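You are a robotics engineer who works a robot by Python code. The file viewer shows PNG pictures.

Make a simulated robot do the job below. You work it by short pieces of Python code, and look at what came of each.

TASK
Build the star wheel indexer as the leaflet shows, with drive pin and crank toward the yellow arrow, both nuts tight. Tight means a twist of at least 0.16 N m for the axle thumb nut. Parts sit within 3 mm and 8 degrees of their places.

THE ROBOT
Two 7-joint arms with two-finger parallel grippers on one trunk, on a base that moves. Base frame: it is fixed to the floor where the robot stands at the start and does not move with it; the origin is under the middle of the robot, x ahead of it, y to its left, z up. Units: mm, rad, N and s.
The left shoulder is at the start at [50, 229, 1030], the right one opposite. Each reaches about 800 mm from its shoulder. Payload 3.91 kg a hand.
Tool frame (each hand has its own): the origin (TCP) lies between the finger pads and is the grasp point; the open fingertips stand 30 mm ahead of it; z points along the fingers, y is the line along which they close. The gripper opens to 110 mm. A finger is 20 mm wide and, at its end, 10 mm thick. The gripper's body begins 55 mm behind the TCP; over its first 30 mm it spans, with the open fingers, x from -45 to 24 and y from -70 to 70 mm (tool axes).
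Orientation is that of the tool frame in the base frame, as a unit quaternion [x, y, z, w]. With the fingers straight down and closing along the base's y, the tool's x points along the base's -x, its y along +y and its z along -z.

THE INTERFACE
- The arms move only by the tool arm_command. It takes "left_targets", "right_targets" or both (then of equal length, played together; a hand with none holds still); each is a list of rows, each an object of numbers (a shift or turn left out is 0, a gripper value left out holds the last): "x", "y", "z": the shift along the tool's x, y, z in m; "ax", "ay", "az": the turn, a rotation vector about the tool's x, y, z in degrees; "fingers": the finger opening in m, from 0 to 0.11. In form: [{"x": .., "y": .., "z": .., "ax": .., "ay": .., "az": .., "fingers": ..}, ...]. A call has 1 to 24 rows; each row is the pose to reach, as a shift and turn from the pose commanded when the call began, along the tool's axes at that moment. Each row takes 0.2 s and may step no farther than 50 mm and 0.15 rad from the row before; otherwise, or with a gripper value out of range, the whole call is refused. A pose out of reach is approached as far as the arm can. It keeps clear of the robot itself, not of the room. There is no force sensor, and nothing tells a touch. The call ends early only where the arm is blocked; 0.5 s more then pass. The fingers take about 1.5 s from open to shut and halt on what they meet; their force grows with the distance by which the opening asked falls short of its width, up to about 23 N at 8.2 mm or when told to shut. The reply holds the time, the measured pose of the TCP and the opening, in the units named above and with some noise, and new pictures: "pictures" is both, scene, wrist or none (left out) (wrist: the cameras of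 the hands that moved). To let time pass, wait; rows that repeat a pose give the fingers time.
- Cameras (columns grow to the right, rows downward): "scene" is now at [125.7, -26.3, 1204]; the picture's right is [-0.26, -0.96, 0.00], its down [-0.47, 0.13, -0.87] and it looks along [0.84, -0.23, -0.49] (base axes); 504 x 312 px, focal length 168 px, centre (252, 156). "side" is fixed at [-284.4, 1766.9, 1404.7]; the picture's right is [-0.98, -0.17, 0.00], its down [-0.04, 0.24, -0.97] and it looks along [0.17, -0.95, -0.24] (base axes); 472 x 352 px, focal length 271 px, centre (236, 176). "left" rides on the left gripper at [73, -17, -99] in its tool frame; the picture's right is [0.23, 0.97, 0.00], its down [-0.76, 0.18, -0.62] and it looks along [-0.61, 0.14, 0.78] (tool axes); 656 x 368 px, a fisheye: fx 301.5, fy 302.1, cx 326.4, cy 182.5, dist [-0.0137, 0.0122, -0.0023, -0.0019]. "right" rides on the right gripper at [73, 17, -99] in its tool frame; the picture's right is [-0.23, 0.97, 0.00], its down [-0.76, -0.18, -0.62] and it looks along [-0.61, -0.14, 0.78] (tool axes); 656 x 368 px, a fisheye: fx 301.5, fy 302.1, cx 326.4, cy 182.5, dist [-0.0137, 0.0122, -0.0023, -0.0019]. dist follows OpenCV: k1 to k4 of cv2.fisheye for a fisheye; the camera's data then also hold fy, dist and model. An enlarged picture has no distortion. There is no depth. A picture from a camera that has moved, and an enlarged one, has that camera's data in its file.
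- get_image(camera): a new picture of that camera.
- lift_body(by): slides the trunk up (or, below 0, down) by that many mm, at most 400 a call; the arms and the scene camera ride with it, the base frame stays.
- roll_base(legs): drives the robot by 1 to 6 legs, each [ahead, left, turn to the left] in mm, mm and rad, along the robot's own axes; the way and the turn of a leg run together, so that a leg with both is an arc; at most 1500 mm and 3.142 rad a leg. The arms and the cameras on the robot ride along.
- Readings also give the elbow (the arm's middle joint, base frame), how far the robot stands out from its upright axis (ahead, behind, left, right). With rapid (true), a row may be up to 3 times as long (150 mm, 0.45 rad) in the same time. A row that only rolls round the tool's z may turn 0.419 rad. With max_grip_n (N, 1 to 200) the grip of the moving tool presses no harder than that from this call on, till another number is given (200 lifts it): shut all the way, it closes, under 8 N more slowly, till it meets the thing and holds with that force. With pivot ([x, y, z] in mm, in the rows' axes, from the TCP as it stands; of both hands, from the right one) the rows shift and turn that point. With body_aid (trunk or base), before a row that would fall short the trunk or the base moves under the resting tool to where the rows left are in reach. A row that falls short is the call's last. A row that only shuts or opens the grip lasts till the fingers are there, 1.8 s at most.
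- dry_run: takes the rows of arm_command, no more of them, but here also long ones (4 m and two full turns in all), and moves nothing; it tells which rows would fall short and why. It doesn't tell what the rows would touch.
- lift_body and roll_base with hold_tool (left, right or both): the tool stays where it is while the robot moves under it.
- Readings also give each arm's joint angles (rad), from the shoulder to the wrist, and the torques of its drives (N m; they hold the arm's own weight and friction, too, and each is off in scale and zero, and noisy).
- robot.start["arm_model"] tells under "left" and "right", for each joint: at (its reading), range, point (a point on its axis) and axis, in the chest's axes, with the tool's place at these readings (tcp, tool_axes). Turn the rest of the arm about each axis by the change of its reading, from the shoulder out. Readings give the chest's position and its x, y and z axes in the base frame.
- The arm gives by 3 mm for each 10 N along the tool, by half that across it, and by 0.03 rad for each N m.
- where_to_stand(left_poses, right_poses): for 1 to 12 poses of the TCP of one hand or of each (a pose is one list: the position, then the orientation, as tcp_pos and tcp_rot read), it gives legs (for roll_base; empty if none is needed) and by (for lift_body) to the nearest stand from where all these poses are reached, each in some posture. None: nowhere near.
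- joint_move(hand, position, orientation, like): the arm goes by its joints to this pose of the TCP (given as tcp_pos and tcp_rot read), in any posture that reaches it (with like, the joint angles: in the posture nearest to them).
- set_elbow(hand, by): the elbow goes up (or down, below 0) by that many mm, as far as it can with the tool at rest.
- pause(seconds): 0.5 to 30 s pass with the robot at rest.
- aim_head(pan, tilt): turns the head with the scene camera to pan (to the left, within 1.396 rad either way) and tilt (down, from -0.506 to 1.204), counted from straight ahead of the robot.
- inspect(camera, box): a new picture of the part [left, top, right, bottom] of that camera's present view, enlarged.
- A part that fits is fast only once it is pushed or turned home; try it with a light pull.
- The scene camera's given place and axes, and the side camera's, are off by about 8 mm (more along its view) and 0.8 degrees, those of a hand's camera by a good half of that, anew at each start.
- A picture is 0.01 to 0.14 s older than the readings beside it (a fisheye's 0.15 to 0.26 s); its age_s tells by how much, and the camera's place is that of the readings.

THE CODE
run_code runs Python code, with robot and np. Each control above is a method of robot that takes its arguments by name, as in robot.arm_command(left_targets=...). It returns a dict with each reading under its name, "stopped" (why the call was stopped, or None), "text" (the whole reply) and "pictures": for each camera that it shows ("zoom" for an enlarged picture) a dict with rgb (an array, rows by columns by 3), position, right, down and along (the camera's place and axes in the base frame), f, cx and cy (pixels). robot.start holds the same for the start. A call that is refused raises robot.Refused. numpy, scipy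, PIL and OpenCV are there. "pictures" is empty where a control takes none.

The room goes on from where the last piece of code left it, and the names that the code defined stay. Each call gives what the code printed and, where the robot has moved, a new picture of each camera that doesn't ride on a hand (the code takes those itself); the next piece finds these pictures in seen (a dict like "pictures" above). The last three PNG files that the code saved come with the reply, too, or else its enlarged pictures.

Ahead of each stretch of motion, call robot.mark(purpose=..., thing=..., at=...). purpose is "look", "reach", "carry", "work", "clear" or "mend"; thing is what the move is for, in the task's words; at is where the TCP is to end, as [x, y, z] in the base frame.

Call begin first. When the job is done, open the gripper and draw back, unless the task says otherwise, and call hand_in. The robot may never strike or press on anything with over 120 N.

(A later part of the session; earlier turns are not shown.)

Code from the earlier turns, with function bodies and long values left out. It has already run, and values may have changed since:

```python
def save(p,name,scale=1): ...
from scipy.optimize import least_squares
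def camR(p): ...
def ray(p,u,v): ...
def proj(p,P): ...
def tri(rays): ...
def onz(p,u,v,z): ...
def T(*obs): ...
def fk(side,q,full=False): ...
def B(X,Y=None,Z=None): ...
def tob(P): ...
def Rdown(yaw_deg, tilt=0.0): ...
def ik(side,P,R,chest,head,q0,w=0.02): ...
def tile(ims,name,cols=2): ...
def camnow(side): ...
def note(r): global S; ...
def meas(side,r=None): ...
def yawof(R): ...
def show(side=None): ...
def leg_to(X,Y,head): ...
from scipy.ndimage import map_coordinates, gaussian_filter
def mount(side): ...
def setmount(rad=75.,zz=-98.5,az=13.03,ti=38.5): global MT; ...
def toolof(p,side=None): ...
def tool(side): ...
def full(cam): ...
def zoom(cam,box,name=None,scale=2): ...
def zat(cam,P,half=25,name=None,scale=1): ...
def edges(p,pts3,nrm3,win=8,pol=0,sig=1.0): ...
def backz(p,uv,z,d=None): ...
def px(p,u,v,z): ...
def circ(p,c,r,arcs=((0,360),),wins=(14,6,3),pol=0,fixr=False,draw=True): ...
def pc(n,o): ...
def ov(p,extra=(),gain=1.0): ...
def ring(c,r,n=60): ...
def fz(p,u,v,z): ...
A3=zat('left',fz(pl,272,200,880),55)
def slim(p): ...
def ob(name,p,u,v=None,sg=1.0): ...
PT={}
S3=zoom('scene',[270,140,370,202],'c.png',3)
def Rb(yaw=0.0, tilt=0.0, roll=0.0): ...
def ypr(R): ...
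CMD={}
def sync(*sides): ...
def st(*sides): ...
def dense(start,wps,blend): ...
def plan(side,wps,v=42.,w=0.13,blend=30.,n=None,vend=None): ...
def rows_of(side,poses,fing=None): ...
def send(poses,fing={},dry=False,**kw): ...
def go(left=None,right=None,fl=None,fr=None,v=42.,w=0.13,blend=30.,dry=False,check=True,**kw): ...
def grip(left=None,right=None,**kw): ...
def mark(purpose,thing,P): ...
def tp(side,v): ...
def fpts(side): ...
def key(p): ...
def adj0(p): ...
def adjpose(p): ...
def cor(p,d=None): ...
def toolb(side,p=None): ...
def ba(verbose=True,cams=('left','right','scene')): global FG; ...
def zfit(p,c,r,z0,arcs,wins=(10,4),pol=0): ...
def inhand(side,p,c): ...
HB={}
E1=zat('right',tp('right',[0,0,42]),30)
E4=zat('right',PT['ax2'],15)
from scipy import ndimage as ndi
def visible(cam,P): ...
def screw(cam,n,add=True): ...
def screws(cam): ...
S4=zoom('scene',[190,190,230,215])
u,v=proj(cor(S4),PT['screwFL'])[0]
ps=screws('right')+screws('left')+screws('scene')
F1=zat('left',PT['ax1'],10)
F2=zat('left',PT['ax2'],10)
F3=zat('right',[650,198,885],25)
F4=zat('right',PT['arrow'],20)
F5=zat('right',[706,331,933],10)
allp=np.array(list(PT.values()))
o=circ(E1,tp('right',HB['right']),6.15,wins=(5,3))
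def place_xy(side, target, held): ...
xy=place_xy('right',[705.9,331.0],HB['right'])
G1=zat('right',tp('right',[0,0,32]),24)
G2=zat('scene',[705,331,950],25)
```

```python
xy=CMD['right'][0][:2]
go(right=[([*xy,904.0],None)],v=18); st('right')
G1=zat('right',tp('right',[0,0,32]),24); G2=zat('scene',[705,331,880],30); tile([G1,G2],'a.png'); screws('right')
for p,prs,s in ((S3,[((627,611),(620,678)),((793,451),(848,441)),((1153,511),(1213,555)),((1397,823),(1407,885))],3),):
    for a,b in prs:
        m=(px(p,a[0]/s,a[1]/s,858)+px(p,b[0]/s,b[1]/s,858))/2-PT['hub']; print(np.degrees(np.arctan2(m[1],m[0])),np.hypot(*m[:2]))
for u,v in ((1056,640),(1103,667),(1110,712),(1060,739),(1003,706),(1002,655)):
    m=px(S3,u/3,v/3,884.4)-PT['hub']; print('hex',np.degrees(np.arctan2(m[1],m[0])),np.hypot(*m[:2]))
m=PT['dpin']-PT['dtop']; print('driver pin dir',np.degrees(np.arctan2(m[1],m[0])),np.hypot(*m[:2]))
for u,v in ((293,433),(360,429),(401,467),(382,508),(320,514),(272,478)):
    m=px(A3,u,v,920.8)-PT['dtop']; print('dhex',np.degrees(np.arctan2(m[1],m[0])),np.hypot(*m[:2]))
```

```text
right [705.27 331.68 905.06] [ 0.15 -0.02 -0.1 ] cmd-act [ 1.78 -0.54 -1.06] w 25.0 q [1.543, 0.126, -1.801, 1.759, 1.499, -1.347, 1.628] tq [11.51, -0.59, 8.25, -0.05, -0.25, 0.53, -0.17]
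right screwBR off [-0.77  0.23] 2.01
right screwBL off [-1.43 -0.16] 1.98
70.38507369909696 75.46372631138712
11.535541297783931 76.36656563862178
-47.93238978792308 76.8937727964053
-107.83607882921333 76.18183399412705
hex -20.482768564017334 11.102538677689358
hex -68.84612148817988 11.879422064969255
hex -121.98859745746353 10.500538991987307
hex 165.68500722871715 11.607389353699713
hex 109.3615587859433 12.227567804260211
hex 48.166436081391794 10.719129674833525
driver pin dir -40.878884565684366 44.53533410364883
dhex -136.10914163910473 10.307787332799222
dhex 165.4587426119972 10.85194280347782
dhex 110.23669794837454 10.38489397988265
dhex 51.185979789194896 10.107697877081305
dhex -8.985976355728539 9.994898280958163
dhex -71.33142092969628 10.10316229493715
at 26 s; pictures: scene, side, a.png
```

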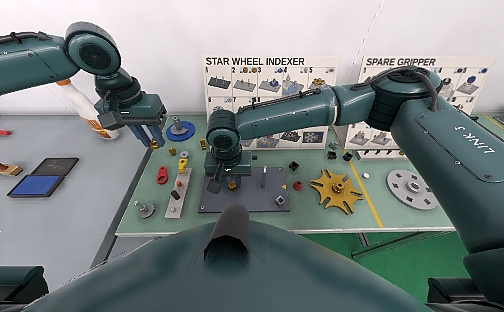

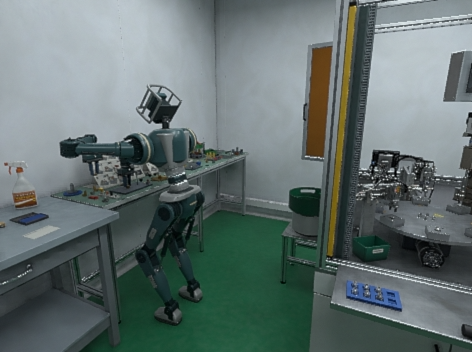

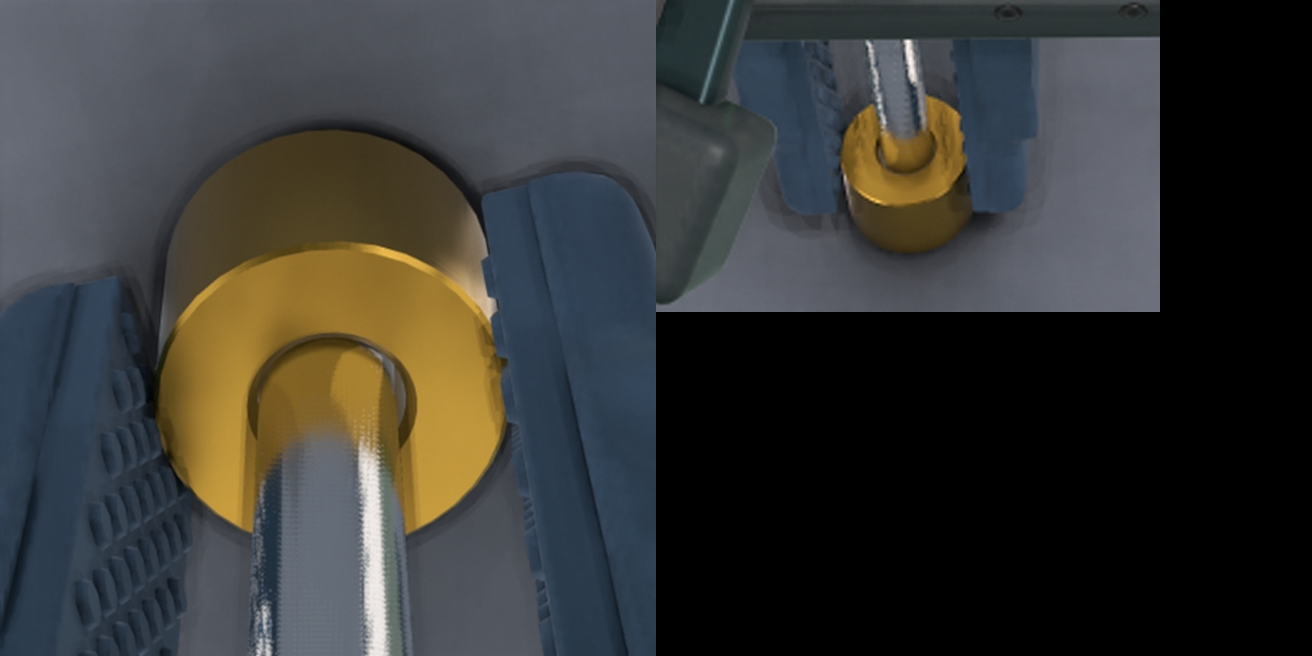

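```python
def go(left=None,right=None,fl=None,fr=None,v=42.,w=0.13,blend=30.,dry=False,check=True,delay={},**kw):
    W={s:x for s,x in (('left',left),('right',right)) if x is not None}
    n=max(plan(s,x,v,w,blend)+delay.get(s,0) for s,x in W.items())
    poses={s:[CMD[s]]*delay.get(s,0)+plan(s,x,v,w,blend,n-delay.get(s,0)) for s,x in W.items()}
    if check and not dry and v>20:
        t=robot.dry_run(**{s+'_targets':rows_of(s,p[:24]) for s,p in poses.items()})['text']
        if not t.startswith('every row is in reach'): raise RuntimeError(t)
    if len(poses)==2 or True:
        A=[poses.get(s,[CMD[s]]*n) for s in('left','right')]; dm=min(np.linalg.norm((a[0]-b[0])[:2]) for a,b in zip(*A))
        if dm<165 and check: raise RuntimeError('hands %.0f apart'%dm)
    return send(poses,{'left':fl,'right':fr},dry,**kw)
mark('clear','tall bush',[706,331,1020])
grip(right=36)
mark('carry','short bush',[706.5,241,1022])
go(right=[([706,331,1030],Rb(0)),([698,60,1025],Rb(-15)),([697.8,15.3,940],Rb(-18.5))],left=[([706.5,260,1035],Rb(0)),([706.5,241,1022],Rb(0))],delay={'left':5},blend=35); st()
screws('left'); screws('right')
H1=zat('left',tp('left',[0,0,42]),26); H2=zat('right',[705,241,975],22) if visible('right',[705,241,975]) else zat('scene',[705,241,975],25); H3=zat('left',PT['ax1'],14); H4=zat('right',PT['hub'],30)
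tile([H1,H2,H3,H4],'a.png')
```

```text
left [ 705.54  241.38 1022.39] [-0.27  0.12 -0.08] cmd-act [ 0.96 -0.38 -0.39] w 24.4 q [1.703, 0.143, -1.59, 1.778, 1.698, -1.543, 1.642] tq [11.12, 2.26, 6.21, -1.01, 0.06, 0.08, 0.19]
right [698.55  16.14 939.89] [-18.28  -0.31   0.22] cmd-act [-0.75 -0.84  0.11] w 36.0 q [1.587, 1.206, -1.765, 2.199, 1.477, -1.421, 1.302] tq [8.5, 0.47, 6.7, 0.66, 0.01, -0.2, -0.08]
left screwBR off [1.05 0.1 ] 1.95
left screwBL off [ 0.49 -0.27] 1.94
left screwFL off [ 1.03 -0.66] 2.0
right screwBR off [1.65 0.47] 2.02
at 29 s; pictures: scene, side, a.png
```

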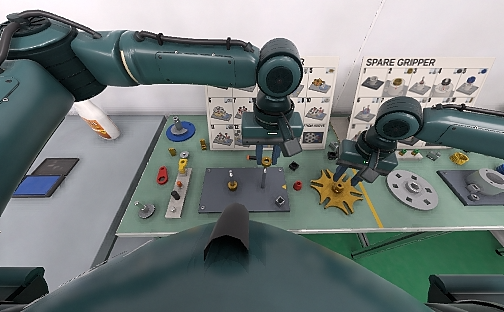

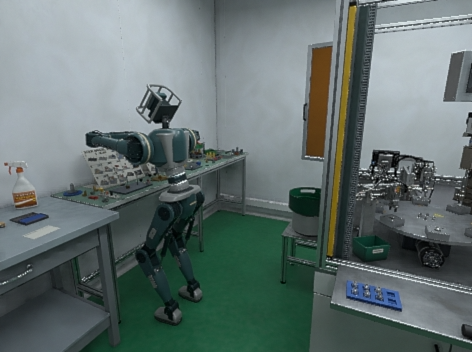

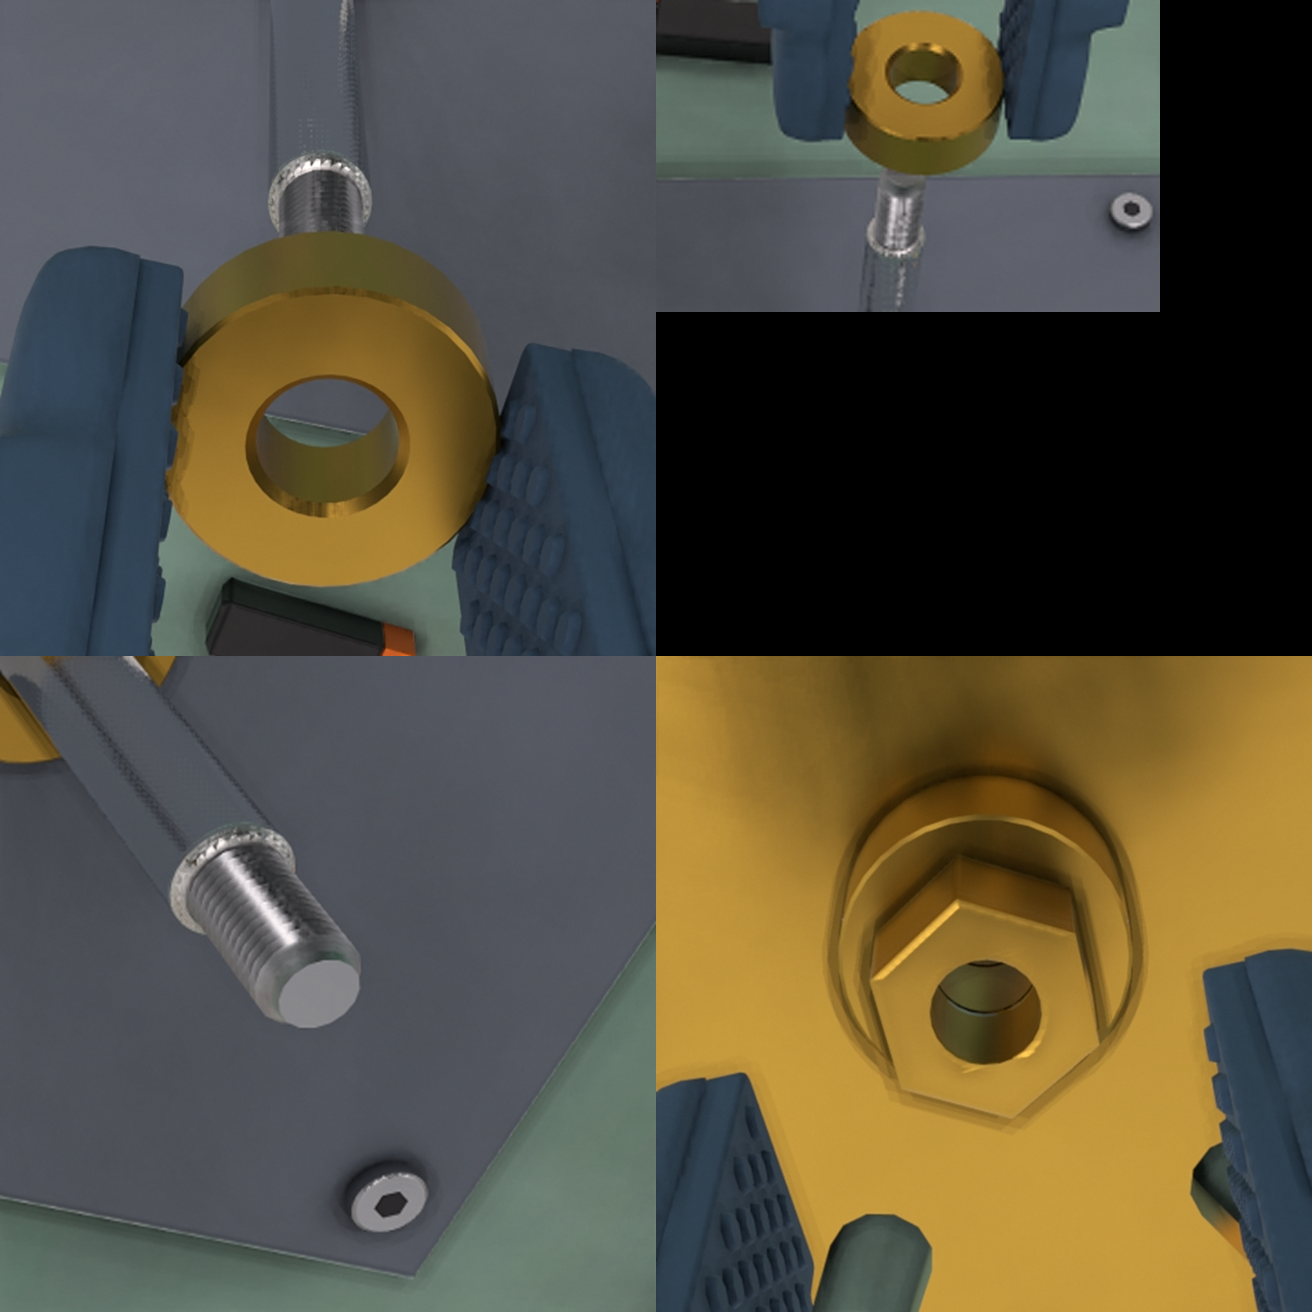

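```python
o=circ(H3,px(H3,319,337,951.5),2.95,wins=(8,4)); pc('ax1 left',o); ob('ax1',H3,o['uv'])
o=circ(H4,px(H4,330,356,884.4),5.3,wins=(8,4)); pc('hub',o); ob('hub',H4,o['uv'],sg=1.5)
ba(['ax1','ax2','screwBL','screwBR','screwFL','hub']); st()
a=PT['ax2']; H1['ov']=[]
o=circ(H1,tp('left',HB['left']),6.2,wins=(5,3)); print(inhand('left',H1,o['c']),2*o['r'])
H5=zat('left',[706.5,241,900],30)
ex=[ring([a[0],a[1],z],5) for z in (862.3,900,950)]
tile([ov(H1,ex),ov(H5,ex)],'a.png'); print(place_xy('left',a,HB['left']))
```

```text
ax1 left [706.38 331.29 951.5 ] d=5.90 mad=0.01 inl=0.99
hub [698.97  15.01 884.4 ] d=10.72 mad=0.01 inl=1.00
left [-3.62  0.1   3.83  2.54 -5.95 -3.34] +- [0.25 0.33 0.43 2.14 1.44 0.95]
right [-0.79  5.36  3.41  5.52 -4.36  2.04] +- [0.26 0.27 0.43 1.62 1.47 0.94]
scene [ 8.83 -3.27 -2.46  7.41  8.89 -7.52] +- [1.07 1.34 0.76 2.4  1.77 1.34]
finger [ 9.79  0.98 30.  ] rms 0.34 finger res 1.1 adj rms [0.75 0.77 0.62 0.47 0.37 0.33]
  ax1 [705.92 331.23 951.35] +- [0.35 0.3  0.55] [0.1, 0.6, 0.1, 0.1]
  ax2 [706.73 241.17 968.22] +- [0.42 0.42 0.68] [0.6, 0.3, 0.2]
  hub [698.41  15.17 883.92] +- [0.54 0.41 0.97] [0.3, 0.1, 0.6, 0.0, 0.1]
  screwBL [768.01 412.73 864.18] +- [0.44 0.3  0.66] [0.5, 0.2, 0.5, 0.2, 0.3, 0.7, 0.5, 0.3]
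  screwBR [769.06 180.51 864.78] +- [0.34 0.3  0.5 ] [0.2, 0.6, 0.2, 0.4, 0.4, 0.0, 0.4, 0.2, 0.4, 0.4]
  screwFL [643.91 412.12 863.88] +- [0.38 0.45 0.75] [0.6, 0.3, 0.1]
left [ 705.07  241.11 1022.43] [-0.28  0.09 -0.08] cmd-act [ 1.43 -0.11 -0.43] w 24.4 q [1.703, 0.143, -1.59, 1.778, 1.698, -1.543, 1.642] tq [11.12, 2.26, 6.21, -1.01, 0.06, 0.08, 0.19]
right [698.    16.33 939.51] [-18.25  -0.35   0.21] cmd-act [-0.2  -1.03  0.49] w 36.0 q [1.587, 1.206, -1.765, 2.199, 1.477, -1.421, 1.302] tq [8.5, 0.47, 6.7, 0.66, 0.01, -0.2, -0.08]
[-0.03  0.05 25.45] 12.44853962586329
[708.14 241.05]
at 29 s; pictures: a.png
```

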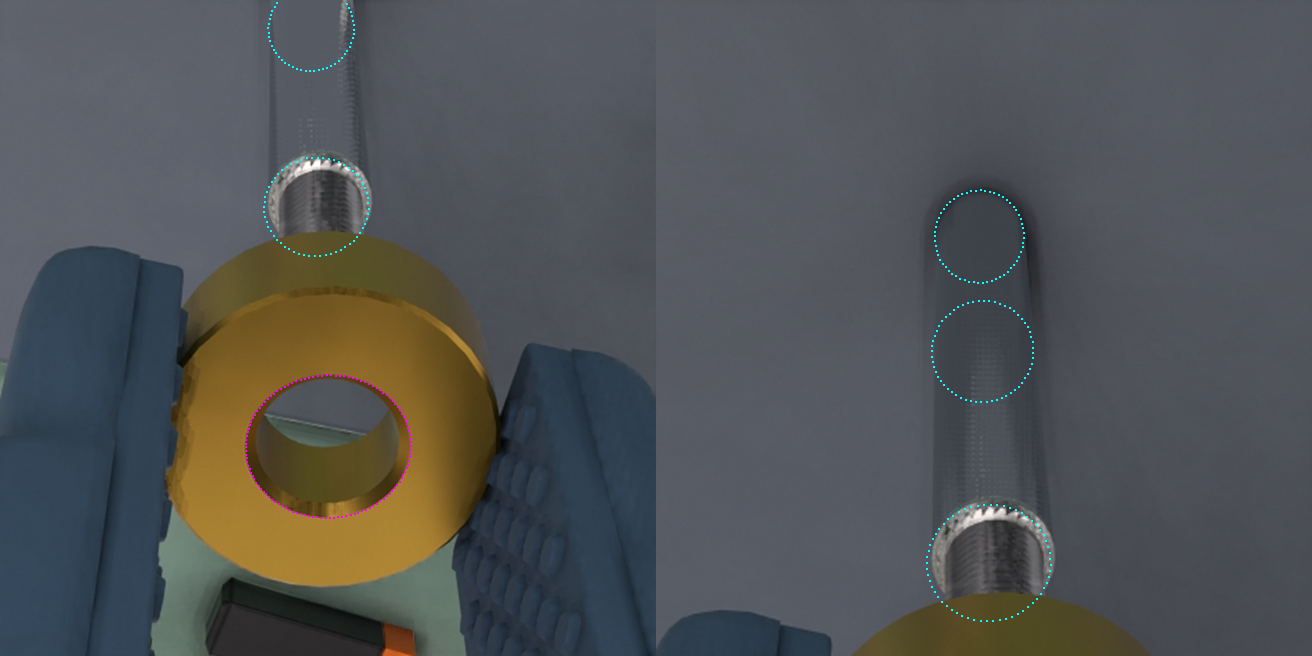

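```python
xy=place_xy('left',[706.5,241.4],HB['left'])
mark('carry','short bush',[*xy,917.5])
go(left=[([*xy,1010],None),([*xy,917.5],None)],v=14,blend=5); st('left')
G1=zat('left',tp('left',[0,0,32]),24); screws('left')
if abs(toolb('left')[0][2]-917.5)<2:
    mark('clear','short bush',[*xy,917.5]); grip(left=36)
G2=zat('left',[706,241,875],26); G3=zat('scene',[706,241,875],25); tile([G1,G2,G3],'a.png',3)
```

```text
left [708.03 241.65 916.94] [-0.26 -0.02  0.07] cmd-act [-0.13 -0.37  0.56] w 24.4 q [1.539, 0.124, -1.768, 1.747, 1.506, -1.379, 1.642] tq [11.5, 0.68, 6.34, -1.35, -0.58, 0.54, 0.2]
left screwBR off [0.15 0.95] 1.99
left screwBL off [ 0.5  -0.09] 2.11
left screwFL off [ 0.42 -0.07] 2.03
at 33 s; pictures: scene, side, a.png
```

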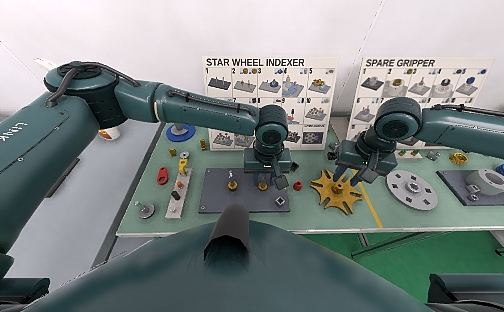

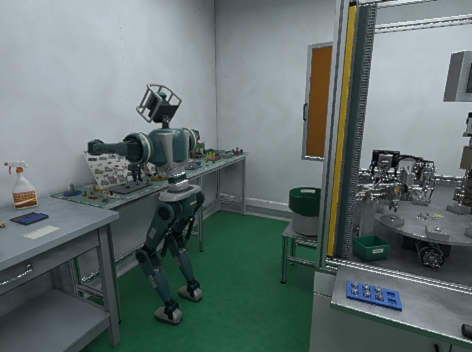

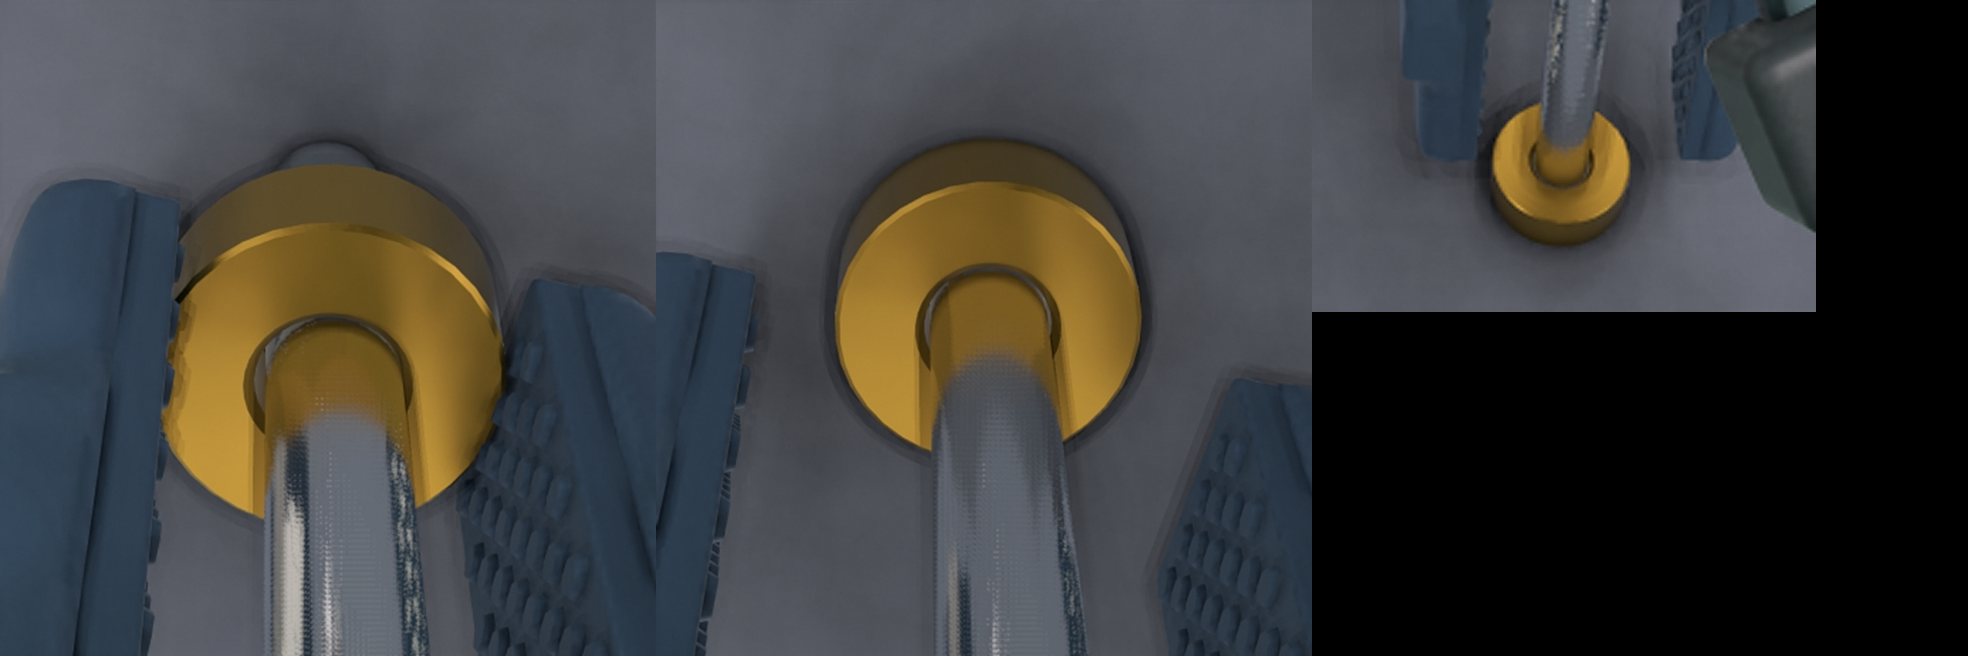

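```python
mark('reach','driver disc',[964,555,962])
go(left=[([707,241,1035],Rb(0)),([770,500,1035],Rb(-3)),([955,555,1010],Rb(-10.9)),([963.5,555,962],Rb(-10.9))],blend=45); st('left')
I1=zat('left',[964,555,915],22); I2=zat('left',[964,555,870],65); I3=zat('left',PT['lfBL'],20) if visible('left',PT['lfBL']) else I1
I4=zat('right',[698,15,858],75)
allp=np.array(list(PT.values()))
tile([ov(I1,[allp]),ov(I2,[allp]),ov(I3,[allp]),I4],'a.png')
```

```text
left [962.25 554.64 961.7 ] [-11.05   0.05   0.12] cmd-act [1.25 0.36 0.3 ] w 35.7 q [1.559, 0.525, -1.644, 0.923, 1.609, -1.501, 0.218] tq [15.13, 1.79, 4.17, -0.63, -0.04, 0.04, 0.19]
at 36 s; pictures: scene, side, a.png
```

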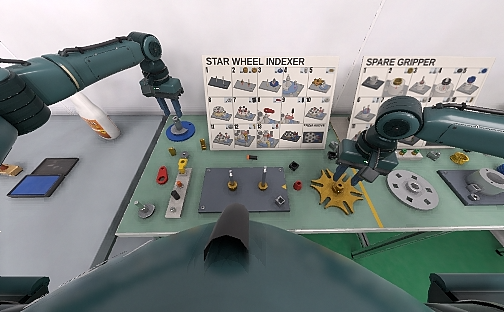

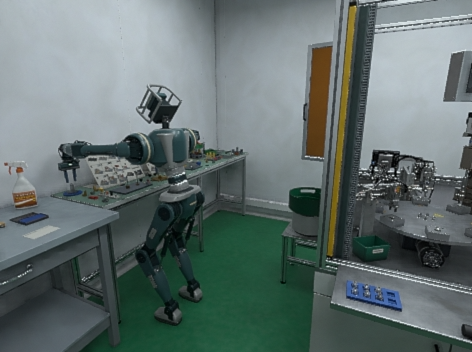

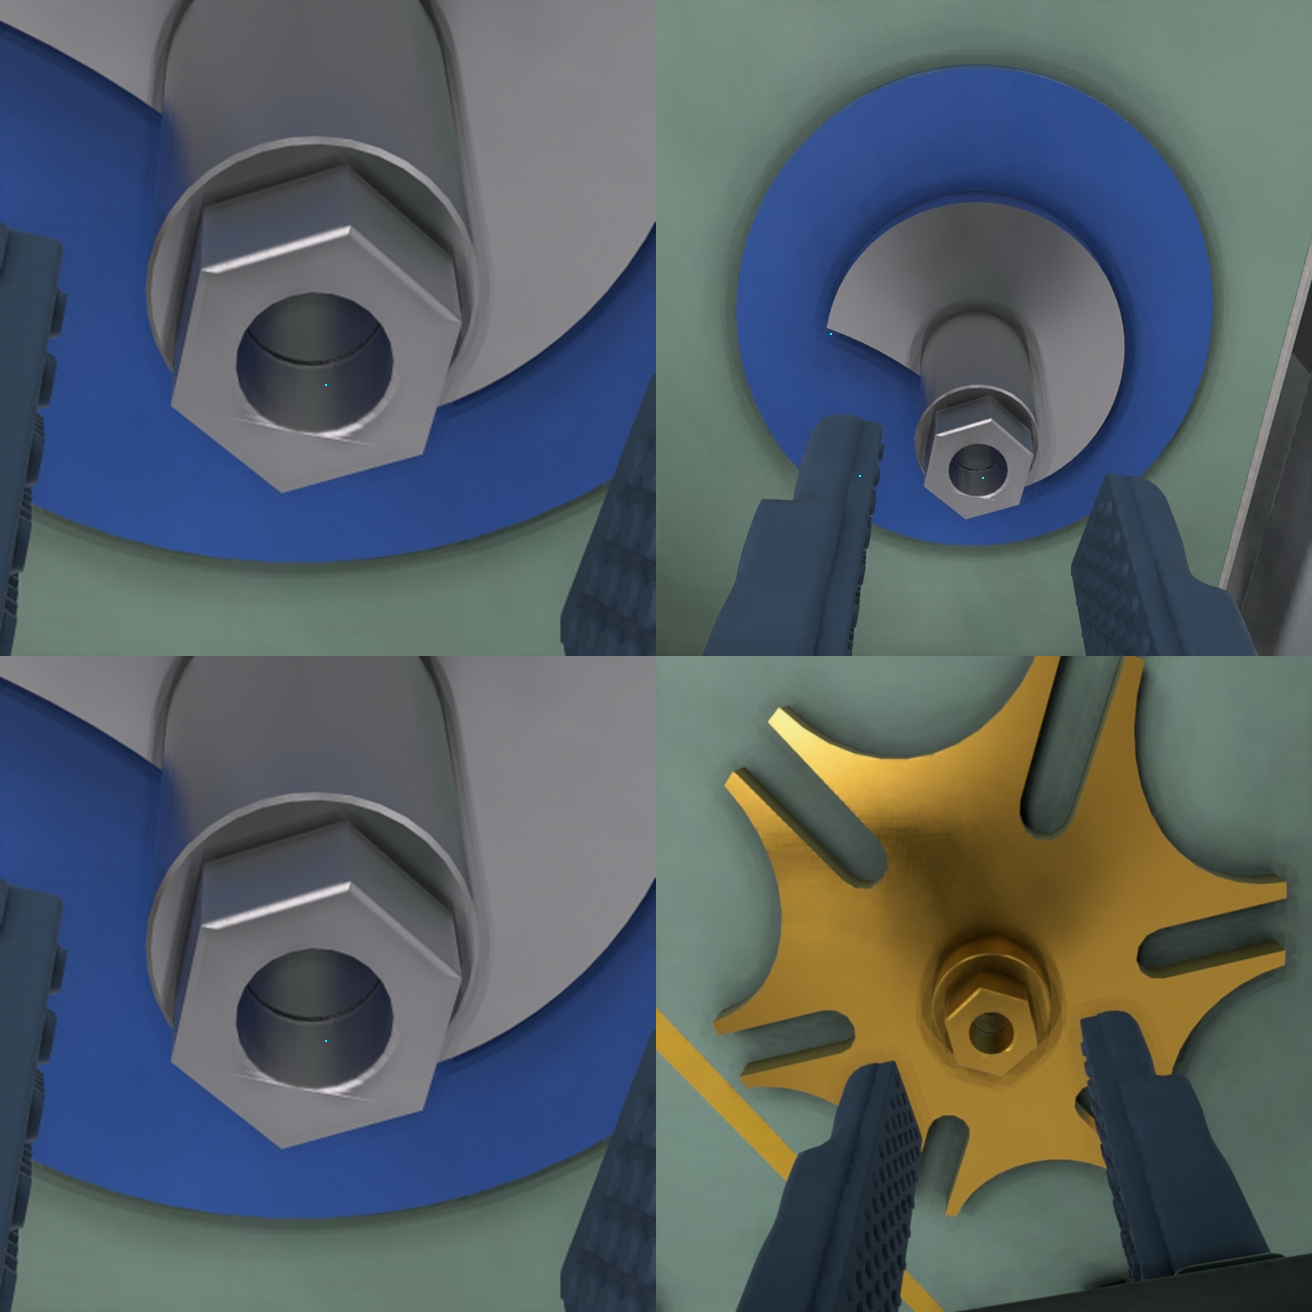

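```python
def ngon(p,c,af,yaw,n,sides=None,wins=(12,5,3),pol=0,fixs=False,frac=0.8):
    # af: across flats; yaw: direction of flat 0's normal (deg)
    c=np.array(c,float); sides=range(n) if sides is None else sides; t=np.linspace(-frac,frac,15)*np.tan(np.pi/n)
    K=np.repeat(list(sides),len(t)); Tt=np.tile(t,len(list(sides)))
    for w in wins:
        a=np.radians(yaw+K*360/n); N=np.c_[np.cos(a),np.sin(a),0*a]; Tn=np.c_[-np.sin(a),np.cos(a),0*a]
        uv,ok,mx=edges(p,c+af/2*(N+Tn*Tt[:,None]),N,w,pol); Q=backz(p,uv[ok],c[2])[:,:2]
        def f(x):
            a=np.radians(x[2]+K[ok]*360/n); return (Q[:,0]-x[0])*np.cos(a)+(Q[:,1]-x[1])*np.sin(a)-(af if fixs else x[3])/2
        s=least_squares(f,[c[0],c[1],yaw,af],loss='cauchy',f_scale=0.08); c[:2]=s.x[:2]; yaw=s.x[2]; af=af if fixs else s.x[3]
    res=f(s.x); p.setdefault('ov',[]).append(gon(c,af,yaw,n))
    return dict(p=p,c=c,r=af/2,yaw=yaw,uv=proj(cor(p),c)[0],mad=float(np.median(abs(res))),inl=float((abs(res)<0.2).sum()/len(K)))
def gon(c,af,yaw,n,m=12):
    t=np.linspace(-1,1,m)*np.tan(np.pi/n); a=np.radians(yaw+np.repeat(np.arange(n),m)*360/n); T=np.tile(t,n)
    return np.array(c,float)+af/2*np.c_[np.cos(a)-T*np.sin(a),np.sin(a)+T*np.cos(a),0*a]
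def pc(n,o): print(n,o['c'],'d=%.2f'%(2*o['r']),('yaw=%.2f'%o['yaw']) if 'yaw' in o else '','mad=%.2f inl=%.2f'%(o['mad'],o['inl']))
o=circ(I1,px(I1,315,363,920),5.4,arcs=((60,300),),wins=(8,4)); pc('dtop',o); ob('dtop',I1,o['uv']); ob('dlock',I2,171,328)
ba(['dtop','dlock','dpin'])
z=PT['dtop'][2]
o=circ(I1,px(I1,315,363,z),5.4,arcs=((60,300),),wins=(8,4)); pc('dtop',o)
o=ngon(I1,o['c'],18,-40,6,sides=(0,1,2,5)); pc('dhex',o); dh=o
o2=circ(I2,[*o['c'][:2],858],55,arcs=((60,270),),wins=(15,6,3)); pc('disc',o2)
o3=circ(I2,[*o['c'][:2],868],33,arcs=((60,230),),wins=(15,6,3)); pc('lock',o3)
o4=circ(I1,[*o['c'][:2],z-10],11.8,arcs=((90,250),),wins=(15,6,3)); pc('shoulder',o4)
H4['ov']=[]; o5=ngon(H4,PT['hub'],20,11.5,6); pc('star hex',o5)
for a,b in (((123,51),(79,115)),((629,229),(629,294)),((60,379),(85,419))):
    m=(px(I4,*a,858)+px(I4,*b,858))/2-PT['hub']; print(np.degrees(np.arctan2(m[1],m[0])),np.hypot(*m[:2]))
o6=circ(H4,[*PT['hub'][:2],870],14.5,arcs=((80,240),),wins=(15,6,3)); pc('star collar',o6)
tile([ov(I1),ov(I2),ov(H4)],'a.png',3); st()
```

```text
dtop [963.05 554.12 920.  ] d=10.64  mad=0.01 inl=1.00
left [-3.65  0.12  3.67  2.52 -5.8  -3.19] +- [0.24 0.32 0.43 2.05 1.39 0.87]
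right [-0.92  5.36  3.39  5.55 -3.61  2.39] +- [0.25 0.27 0.42 1.59 1.41 0.9 ]
scene [ 8.79 -2.97 -2.24  7.9   8.7  -7.54] +- [1.05 1.31 0.75 2.37 1.73 1.31]
finger [ 9.8  1.  30. ] rms 0.39 finger res 1.2 adj rms [0.81 0.92 0.64 0.44 0.39 0.33]
  dlock [956.59 521.49 869.77] +- [0.64 0.35 0.91] [0.3, 0.6, 0.1, 0.3]
  dpin [997.21 525.51 859.77] +- [0.96 0.39 1.08] [0.0, 0.2, 0.1]
  dtop [962.81 554.46 921.4 ] +- [0.77 0.33 0.97] [0.6, 0.4, 0.3]
dtop [962.8  554.44 921.4 ] d=10.56  mad=0.01 inl=1.00
dhex [962.85 554.43 921.4 ] d=17.74 yaw=-40.10 mad=0.01 inl=0.98
disc [963.94 554.53 858.  ] d=111.67  mad=0.07 inl=0.97
lock [964.41 554.54 868.  ] d=68.30  mad=0.01 inl=1.00
shoulder [962.88 554.43 911.4 ] d=22.74  mad=0.01 inl=0.91
star hex [698.38  15.28 883.94] d=20.02 yaw=12.05 mad=0.02 inl=0.93
-170.52771675120027 75.82011550934725
73.49251910605666 77.46317435966732
-108.44090118742503 74.81002385299755
star collar [700.01  14.37 870.  ] d=31.56  mad=0.06 inl=0.69
left [962.62 555.   961.9 ] [-11.04   0.07   0.13] cmd-act [ 0.88 -0.    0.1 ] w 35.7 q [1.559, 0.525, -1.644, 0.923, 1.609, -1.501, 0.218] tq [15.13, 1.79, 4.17, -0.63, -0.04, 0.04, 0.19]
right [698.4   17.84 939.79] [-18.18  -0.31   0.24] cmd-act [-0.6  -2.54  0.21] w 36.0 q [1.607, 1.203, -1.784, 2.199, 1.482, -1.417, 1.304] tq [7.46, 0.48, 6.6, 0.41, -0.01, -0.05, -0.11]
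at 36 s; pictures: a.png
```

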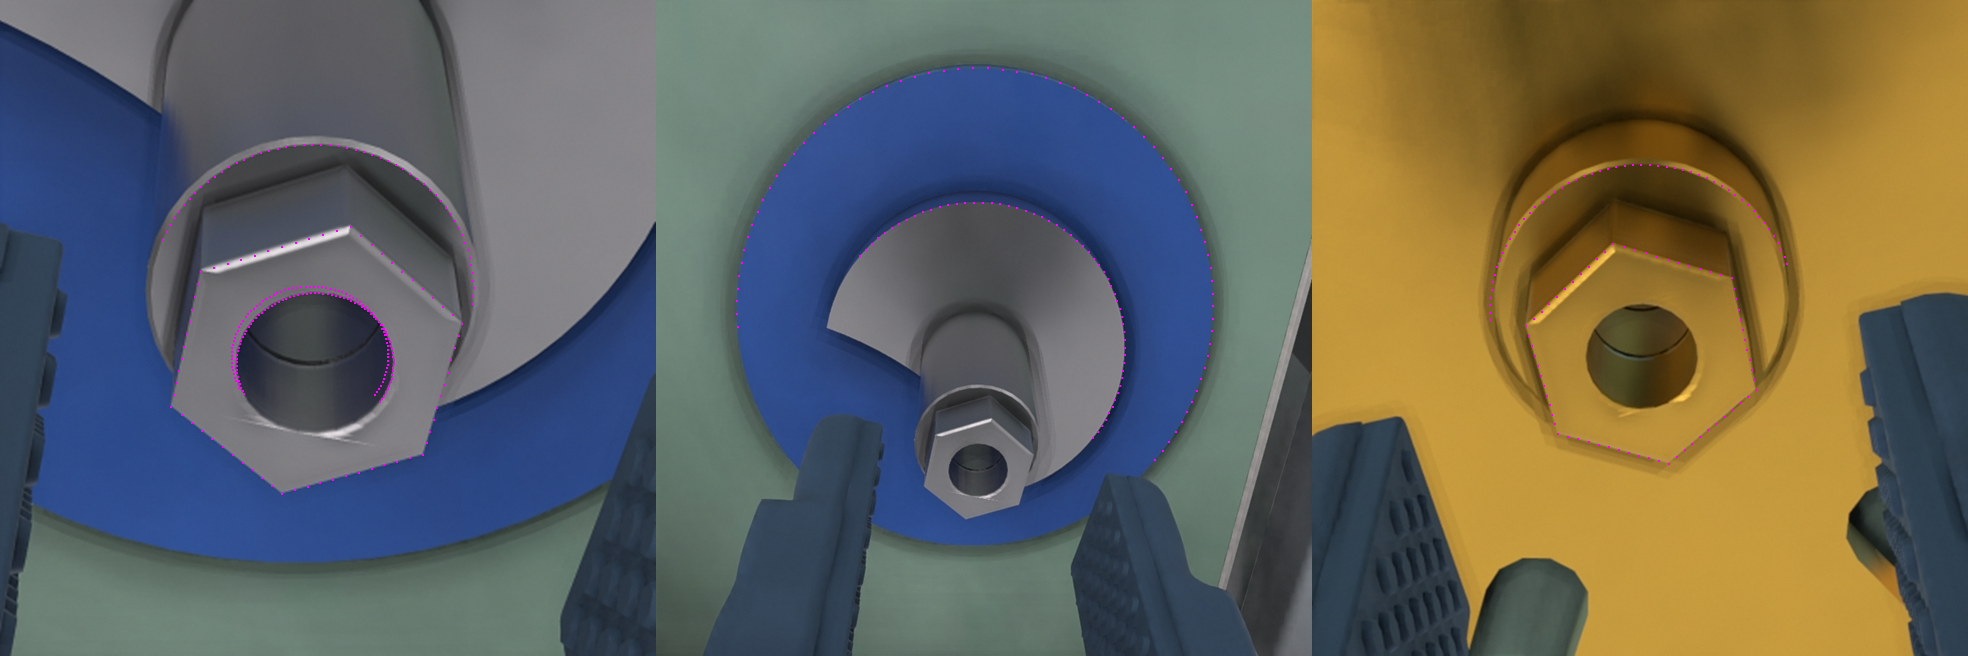

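```python
def zbelow(p,top,u,v):
    o,d=ray(cor(p),u,v); s=((np.array(top[:2])-o[:2])@d[:2])/(d[:2]@d[:2]); return (o+s*d)[2]
t=px(H4,304,243,883.9); print('collar top',zbelow(H4,t,304,201))
t=px(I1,350,226,921); print('driver shoulder',zbelow(I1,t,348,166))
o=circ(I4,px(I4,334,377,883.9),5.35,wins=(6,3)); pc('hub now',o); hubnow=o['c']
xl=place_xy('left',[963.2,554.45],[0,0,0]); xr=place_xy('right',hubnow,[0,0,0]); print(xl,xr)
mark('reach','driver disc and star wheel',[*xl,920])
go(left=[([*xl,950],None),([*xl,920],None)],right=[([*xr,925],Rb(-18.1,0.3,-0.2)),([*xr,904.5],None)],v=14,blend=6); st()
grip(left=0,right=0); st()
J1=zat('left',tp('left',[0,0,15]),30); J2=zat('right',tp('right',[0,0,25]),24); tile([J1,J2],'a.png')
```

```text
collar top 872.6894628983973
driver shoulder 911.5815500096872
hub now [698.23  16.91 883.9 ] d=10.60  mad=0.01 inl=1.00
[964.08 554.45] [697.62  14.37]
left [965.35 553.25 920.19] [-10.96   0.04   0.08] cmd-act [-1.27  1.19 -0.19] w 35.7 q [1.482, 0.501, -1.641, 0.876, 1.581, -1.433, 0.201] tq [14.92, 1.55, 4.34, -0.66, -0.03, 0.0, 0.17]
right [698.1   14.99 905.39] [-18.24   0.28  -0.11] cmd-act [-0.48 -0.61 -0.89] w 36.0 q [1.527, 1.189, -1.82, 2.178, 1.382, -1.344, 1.318] tq [7.81, 0.68, 6.44, 1.12, -0.1, -0.1, -0.08]
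left [964.37 555.38 919.46] [-10.91   0.13   0.14] cmd-act [-0.3  -0.93  0.54] w 23.9 q [1.482, 0.504, -1.641, 0.883, 1.58, -1.433, 0.204] tq [15.1, 0.14, 4.78, 0.18, 0.33, 0.32, 0.18]
right [699.04  15.59 904.37] [-18.22   0.39  -0.03] cmd-act [-1.42 -1.22  0.13] w 19.9 q [1.527, 1.189, -1.82, 2.18, 1.382, -1.342, 1.318] tq [7.7, 1.28, 6.36, 0.74, 0.05, -0.27, -0.14]
at 38 s; pictures: scene, side, a.png
```

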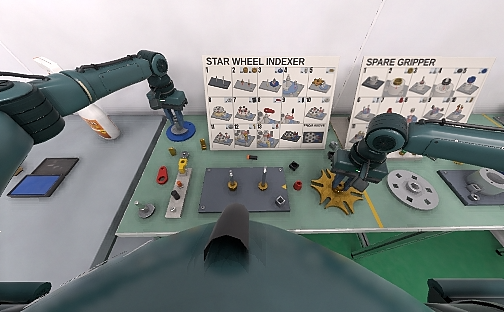

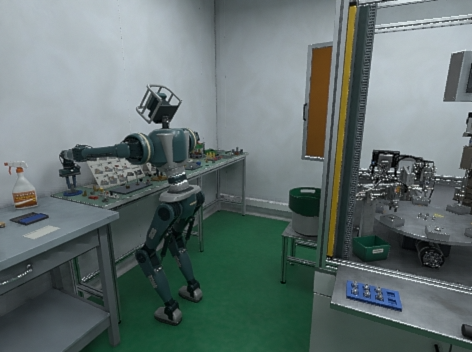

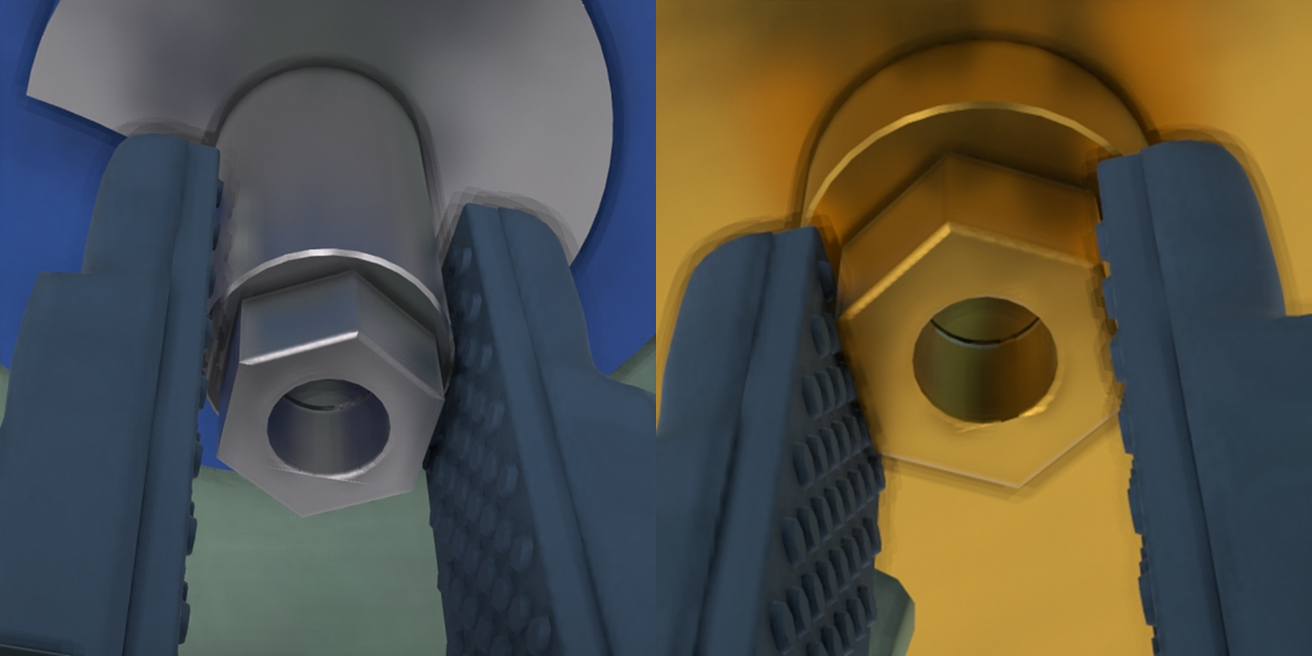

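```python
def drv(zt):
    P,R=toolb('left'); p1=zat('left',tp('left',[0,0,5]),20); p2=zat('left',tp('left',[0,0,55]),62)
    z=(P+R@[0,0,zt])[2]; a0=ypr(R)[0]
    o=circ(p1,[P[0],P[1],z],5.3,arcs=((60+a0,300+a0),),wins=(20,8,4)); h=ngon(p1,o['c'],17.75,-29.1+a0,6,sides=(0,1,5,3,4))
    o2=circ(p2,[P[0],P[1],z-51.5],34,arcs=((70+a0,240+a0),),wins=(15,6,3))
    print('top',inhand('left',p1,o['c']),round(2*o['r'],2),'hex yaw rel',round(h['yaw']-a0,2),'abs',round(h['yaw'],2),'lock',inhand('left',p2,o2['c']),round(2*o2['r'],2))
    return p1,p2,inhand('left',p1,o['c']),inhand('left',p2,o2['c']),h['yaw']
d0=drv(-1.2)
mark('carry','driver disc',[706.5,241,1052])
go(left=[([960,555,1000],Rb(-11)),([790,530,1062],Rb(-25)),([706.5,262,1066],Rb(-58)),([706.5,241,1053],Rb(-60.5))],blend=45,v=36); st()
d1=drv(-1.2); screws('left'); K1=zat('scene',[706,241,985],60); tile([ov(d1[0]),ov(d1[1]),K1],'a.png',3)
```

```text
top [ 1.14 -0.23 -1.2 ] 10.63 hex yaw rel -29.27 abs -40.18 lock [ 0.69 -0.23 50.3 ] 67.97
left [ 707.19  241.21 1052.09] [-60.35  -0.15  -0.04] cmd-act [-0.69 -0.21  0.91] w 23.9 q [1.742, 0.141, -1.539, 1.752, 1.751, -1.597, 0.578] tq [13.09, 3.03, 8.09, -1.48, 0.02, 0.03, 0.17]
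right [699.07  15.59 904.34] [-18.18   0.31  -0.12] cmd-act [-1.45 -1.21  0.16] w 19.9 q [1.525, 1.187, -1.822, 2.178, 1.381, -1.342, 1.318] tq [7.44, 0.8, 6.11, 0.14, -0.19, -0.38, -0.16]
top [ 1.1  -0.23 -1.2 ] 10.63 hex yaw rel -29.05 abs -89.4 lock [ 0.66 -0.2  50.3 ] 67.89
left screwBR not found
at 42 s; pictures: scene, side, a.png
```

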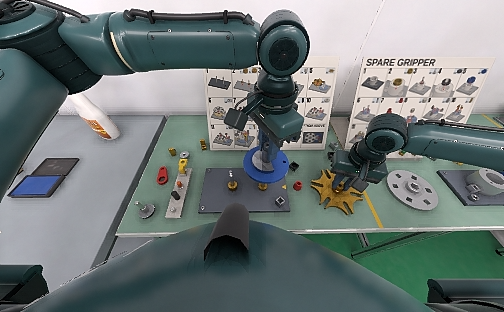

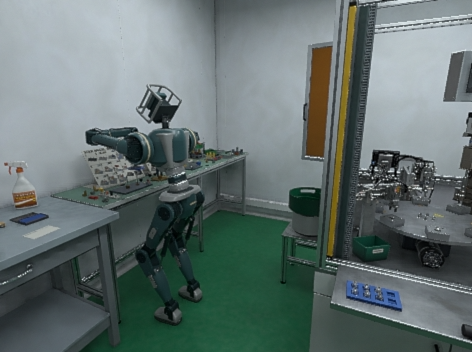

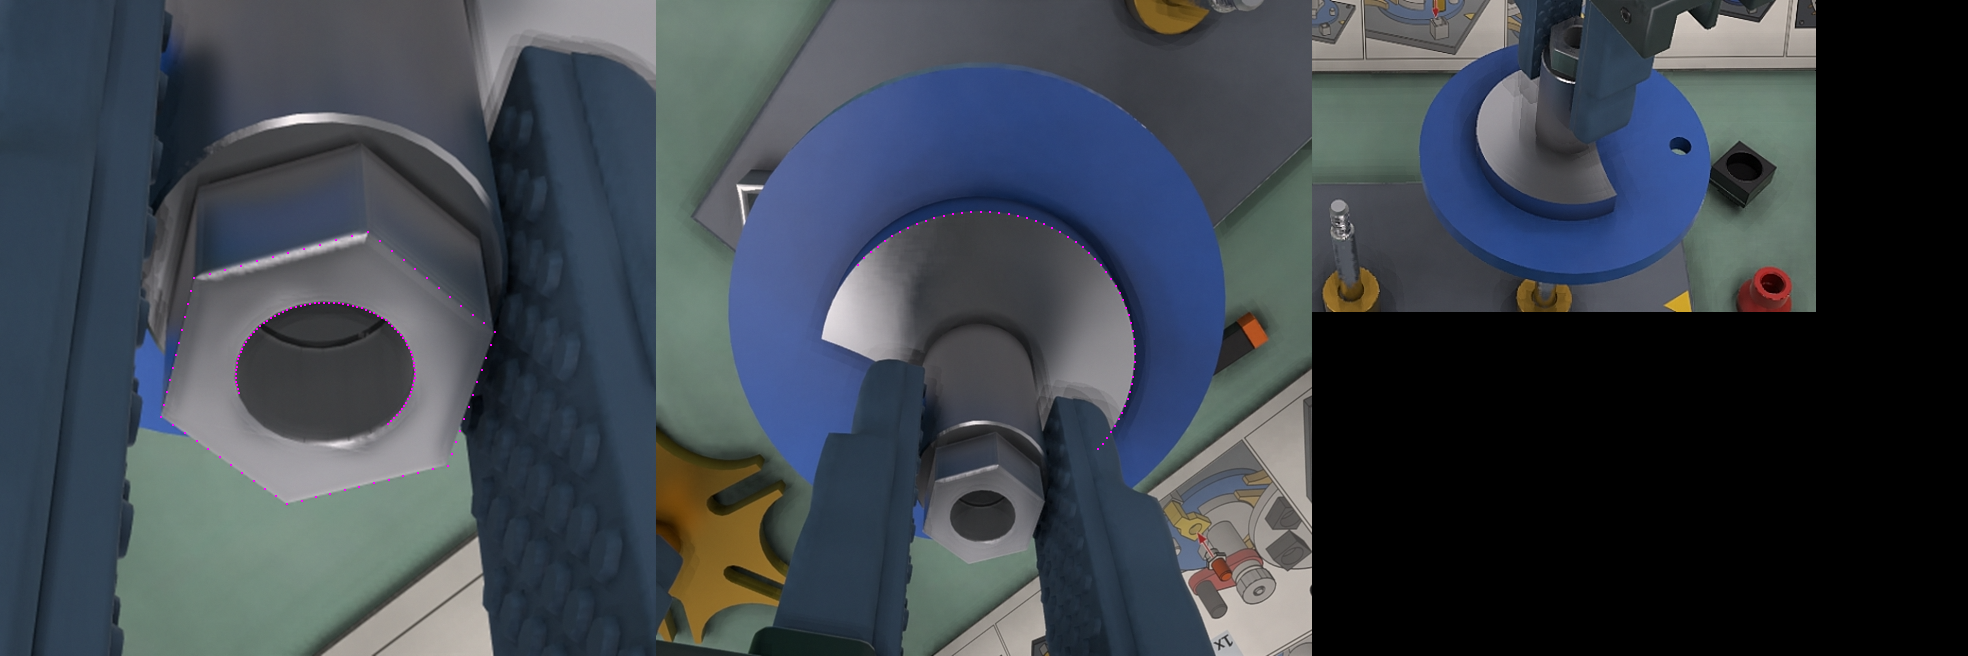

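```python
pf=full('left'); save(pf,'b.png',1.5); print(proj(cor(pf),[PT['ax1'],PT['screwBL'],PT['screwBR']]))
screws('scene'); K2=zat('scene',PT['ax1'],20); o=circ(K2,PT['ax1'],2.95,wins=(6,3)); pc('ax1 scene',o); ob('ax1',K2,o['uv'])
K3=zat('left',PT['ax1'],12); o=circ(K3,PT['ax1'],2.95,wins=(25,8,3)); pc('ax1 left',o)
P,R=toolb('left'); K1['ov']=[]
o1=circ(K1,[P[0],P[1],P[2]-60.3],55.7,arcs=((-30,30),(50,130),(230,310)),wins=(6,3)); pc('disc',o1)
o2=circ(K1,[P[0],P[1],P[2]-50.3],34,arcs=((40,230),),wins=(6,3)); pc('lock',o2); print(tp('left',[0.8,-0.2,50]))
tile([ov(K1),ov(K3)],'a.png')
```

```text
[[429.39  -2.91]
 [499.21  -9.17]
 [335.8  135.53]]
scene screwBR not found
scene screwBL off [-0.23  0.08] 1.83
scene screwFL off [-0.16  0.01] 1.89
ax1 scene [705.65 331.31 951.35] d=5.92  mad=0.03 inl=0.97
ax1 left [705.36 330.87 951.35] d=5.97  mad=0.02 inl=0.95
disc [704.96 241.23 991.79] d=111.23  mad=0.06 inl=0.68
lock [ 705.88  241.05 1001.79] d=67.78  mad=0.03 inl=0.89
[ 706.53  241.9  1002.09]
at 42 s; pictures: b.png, a.png
```

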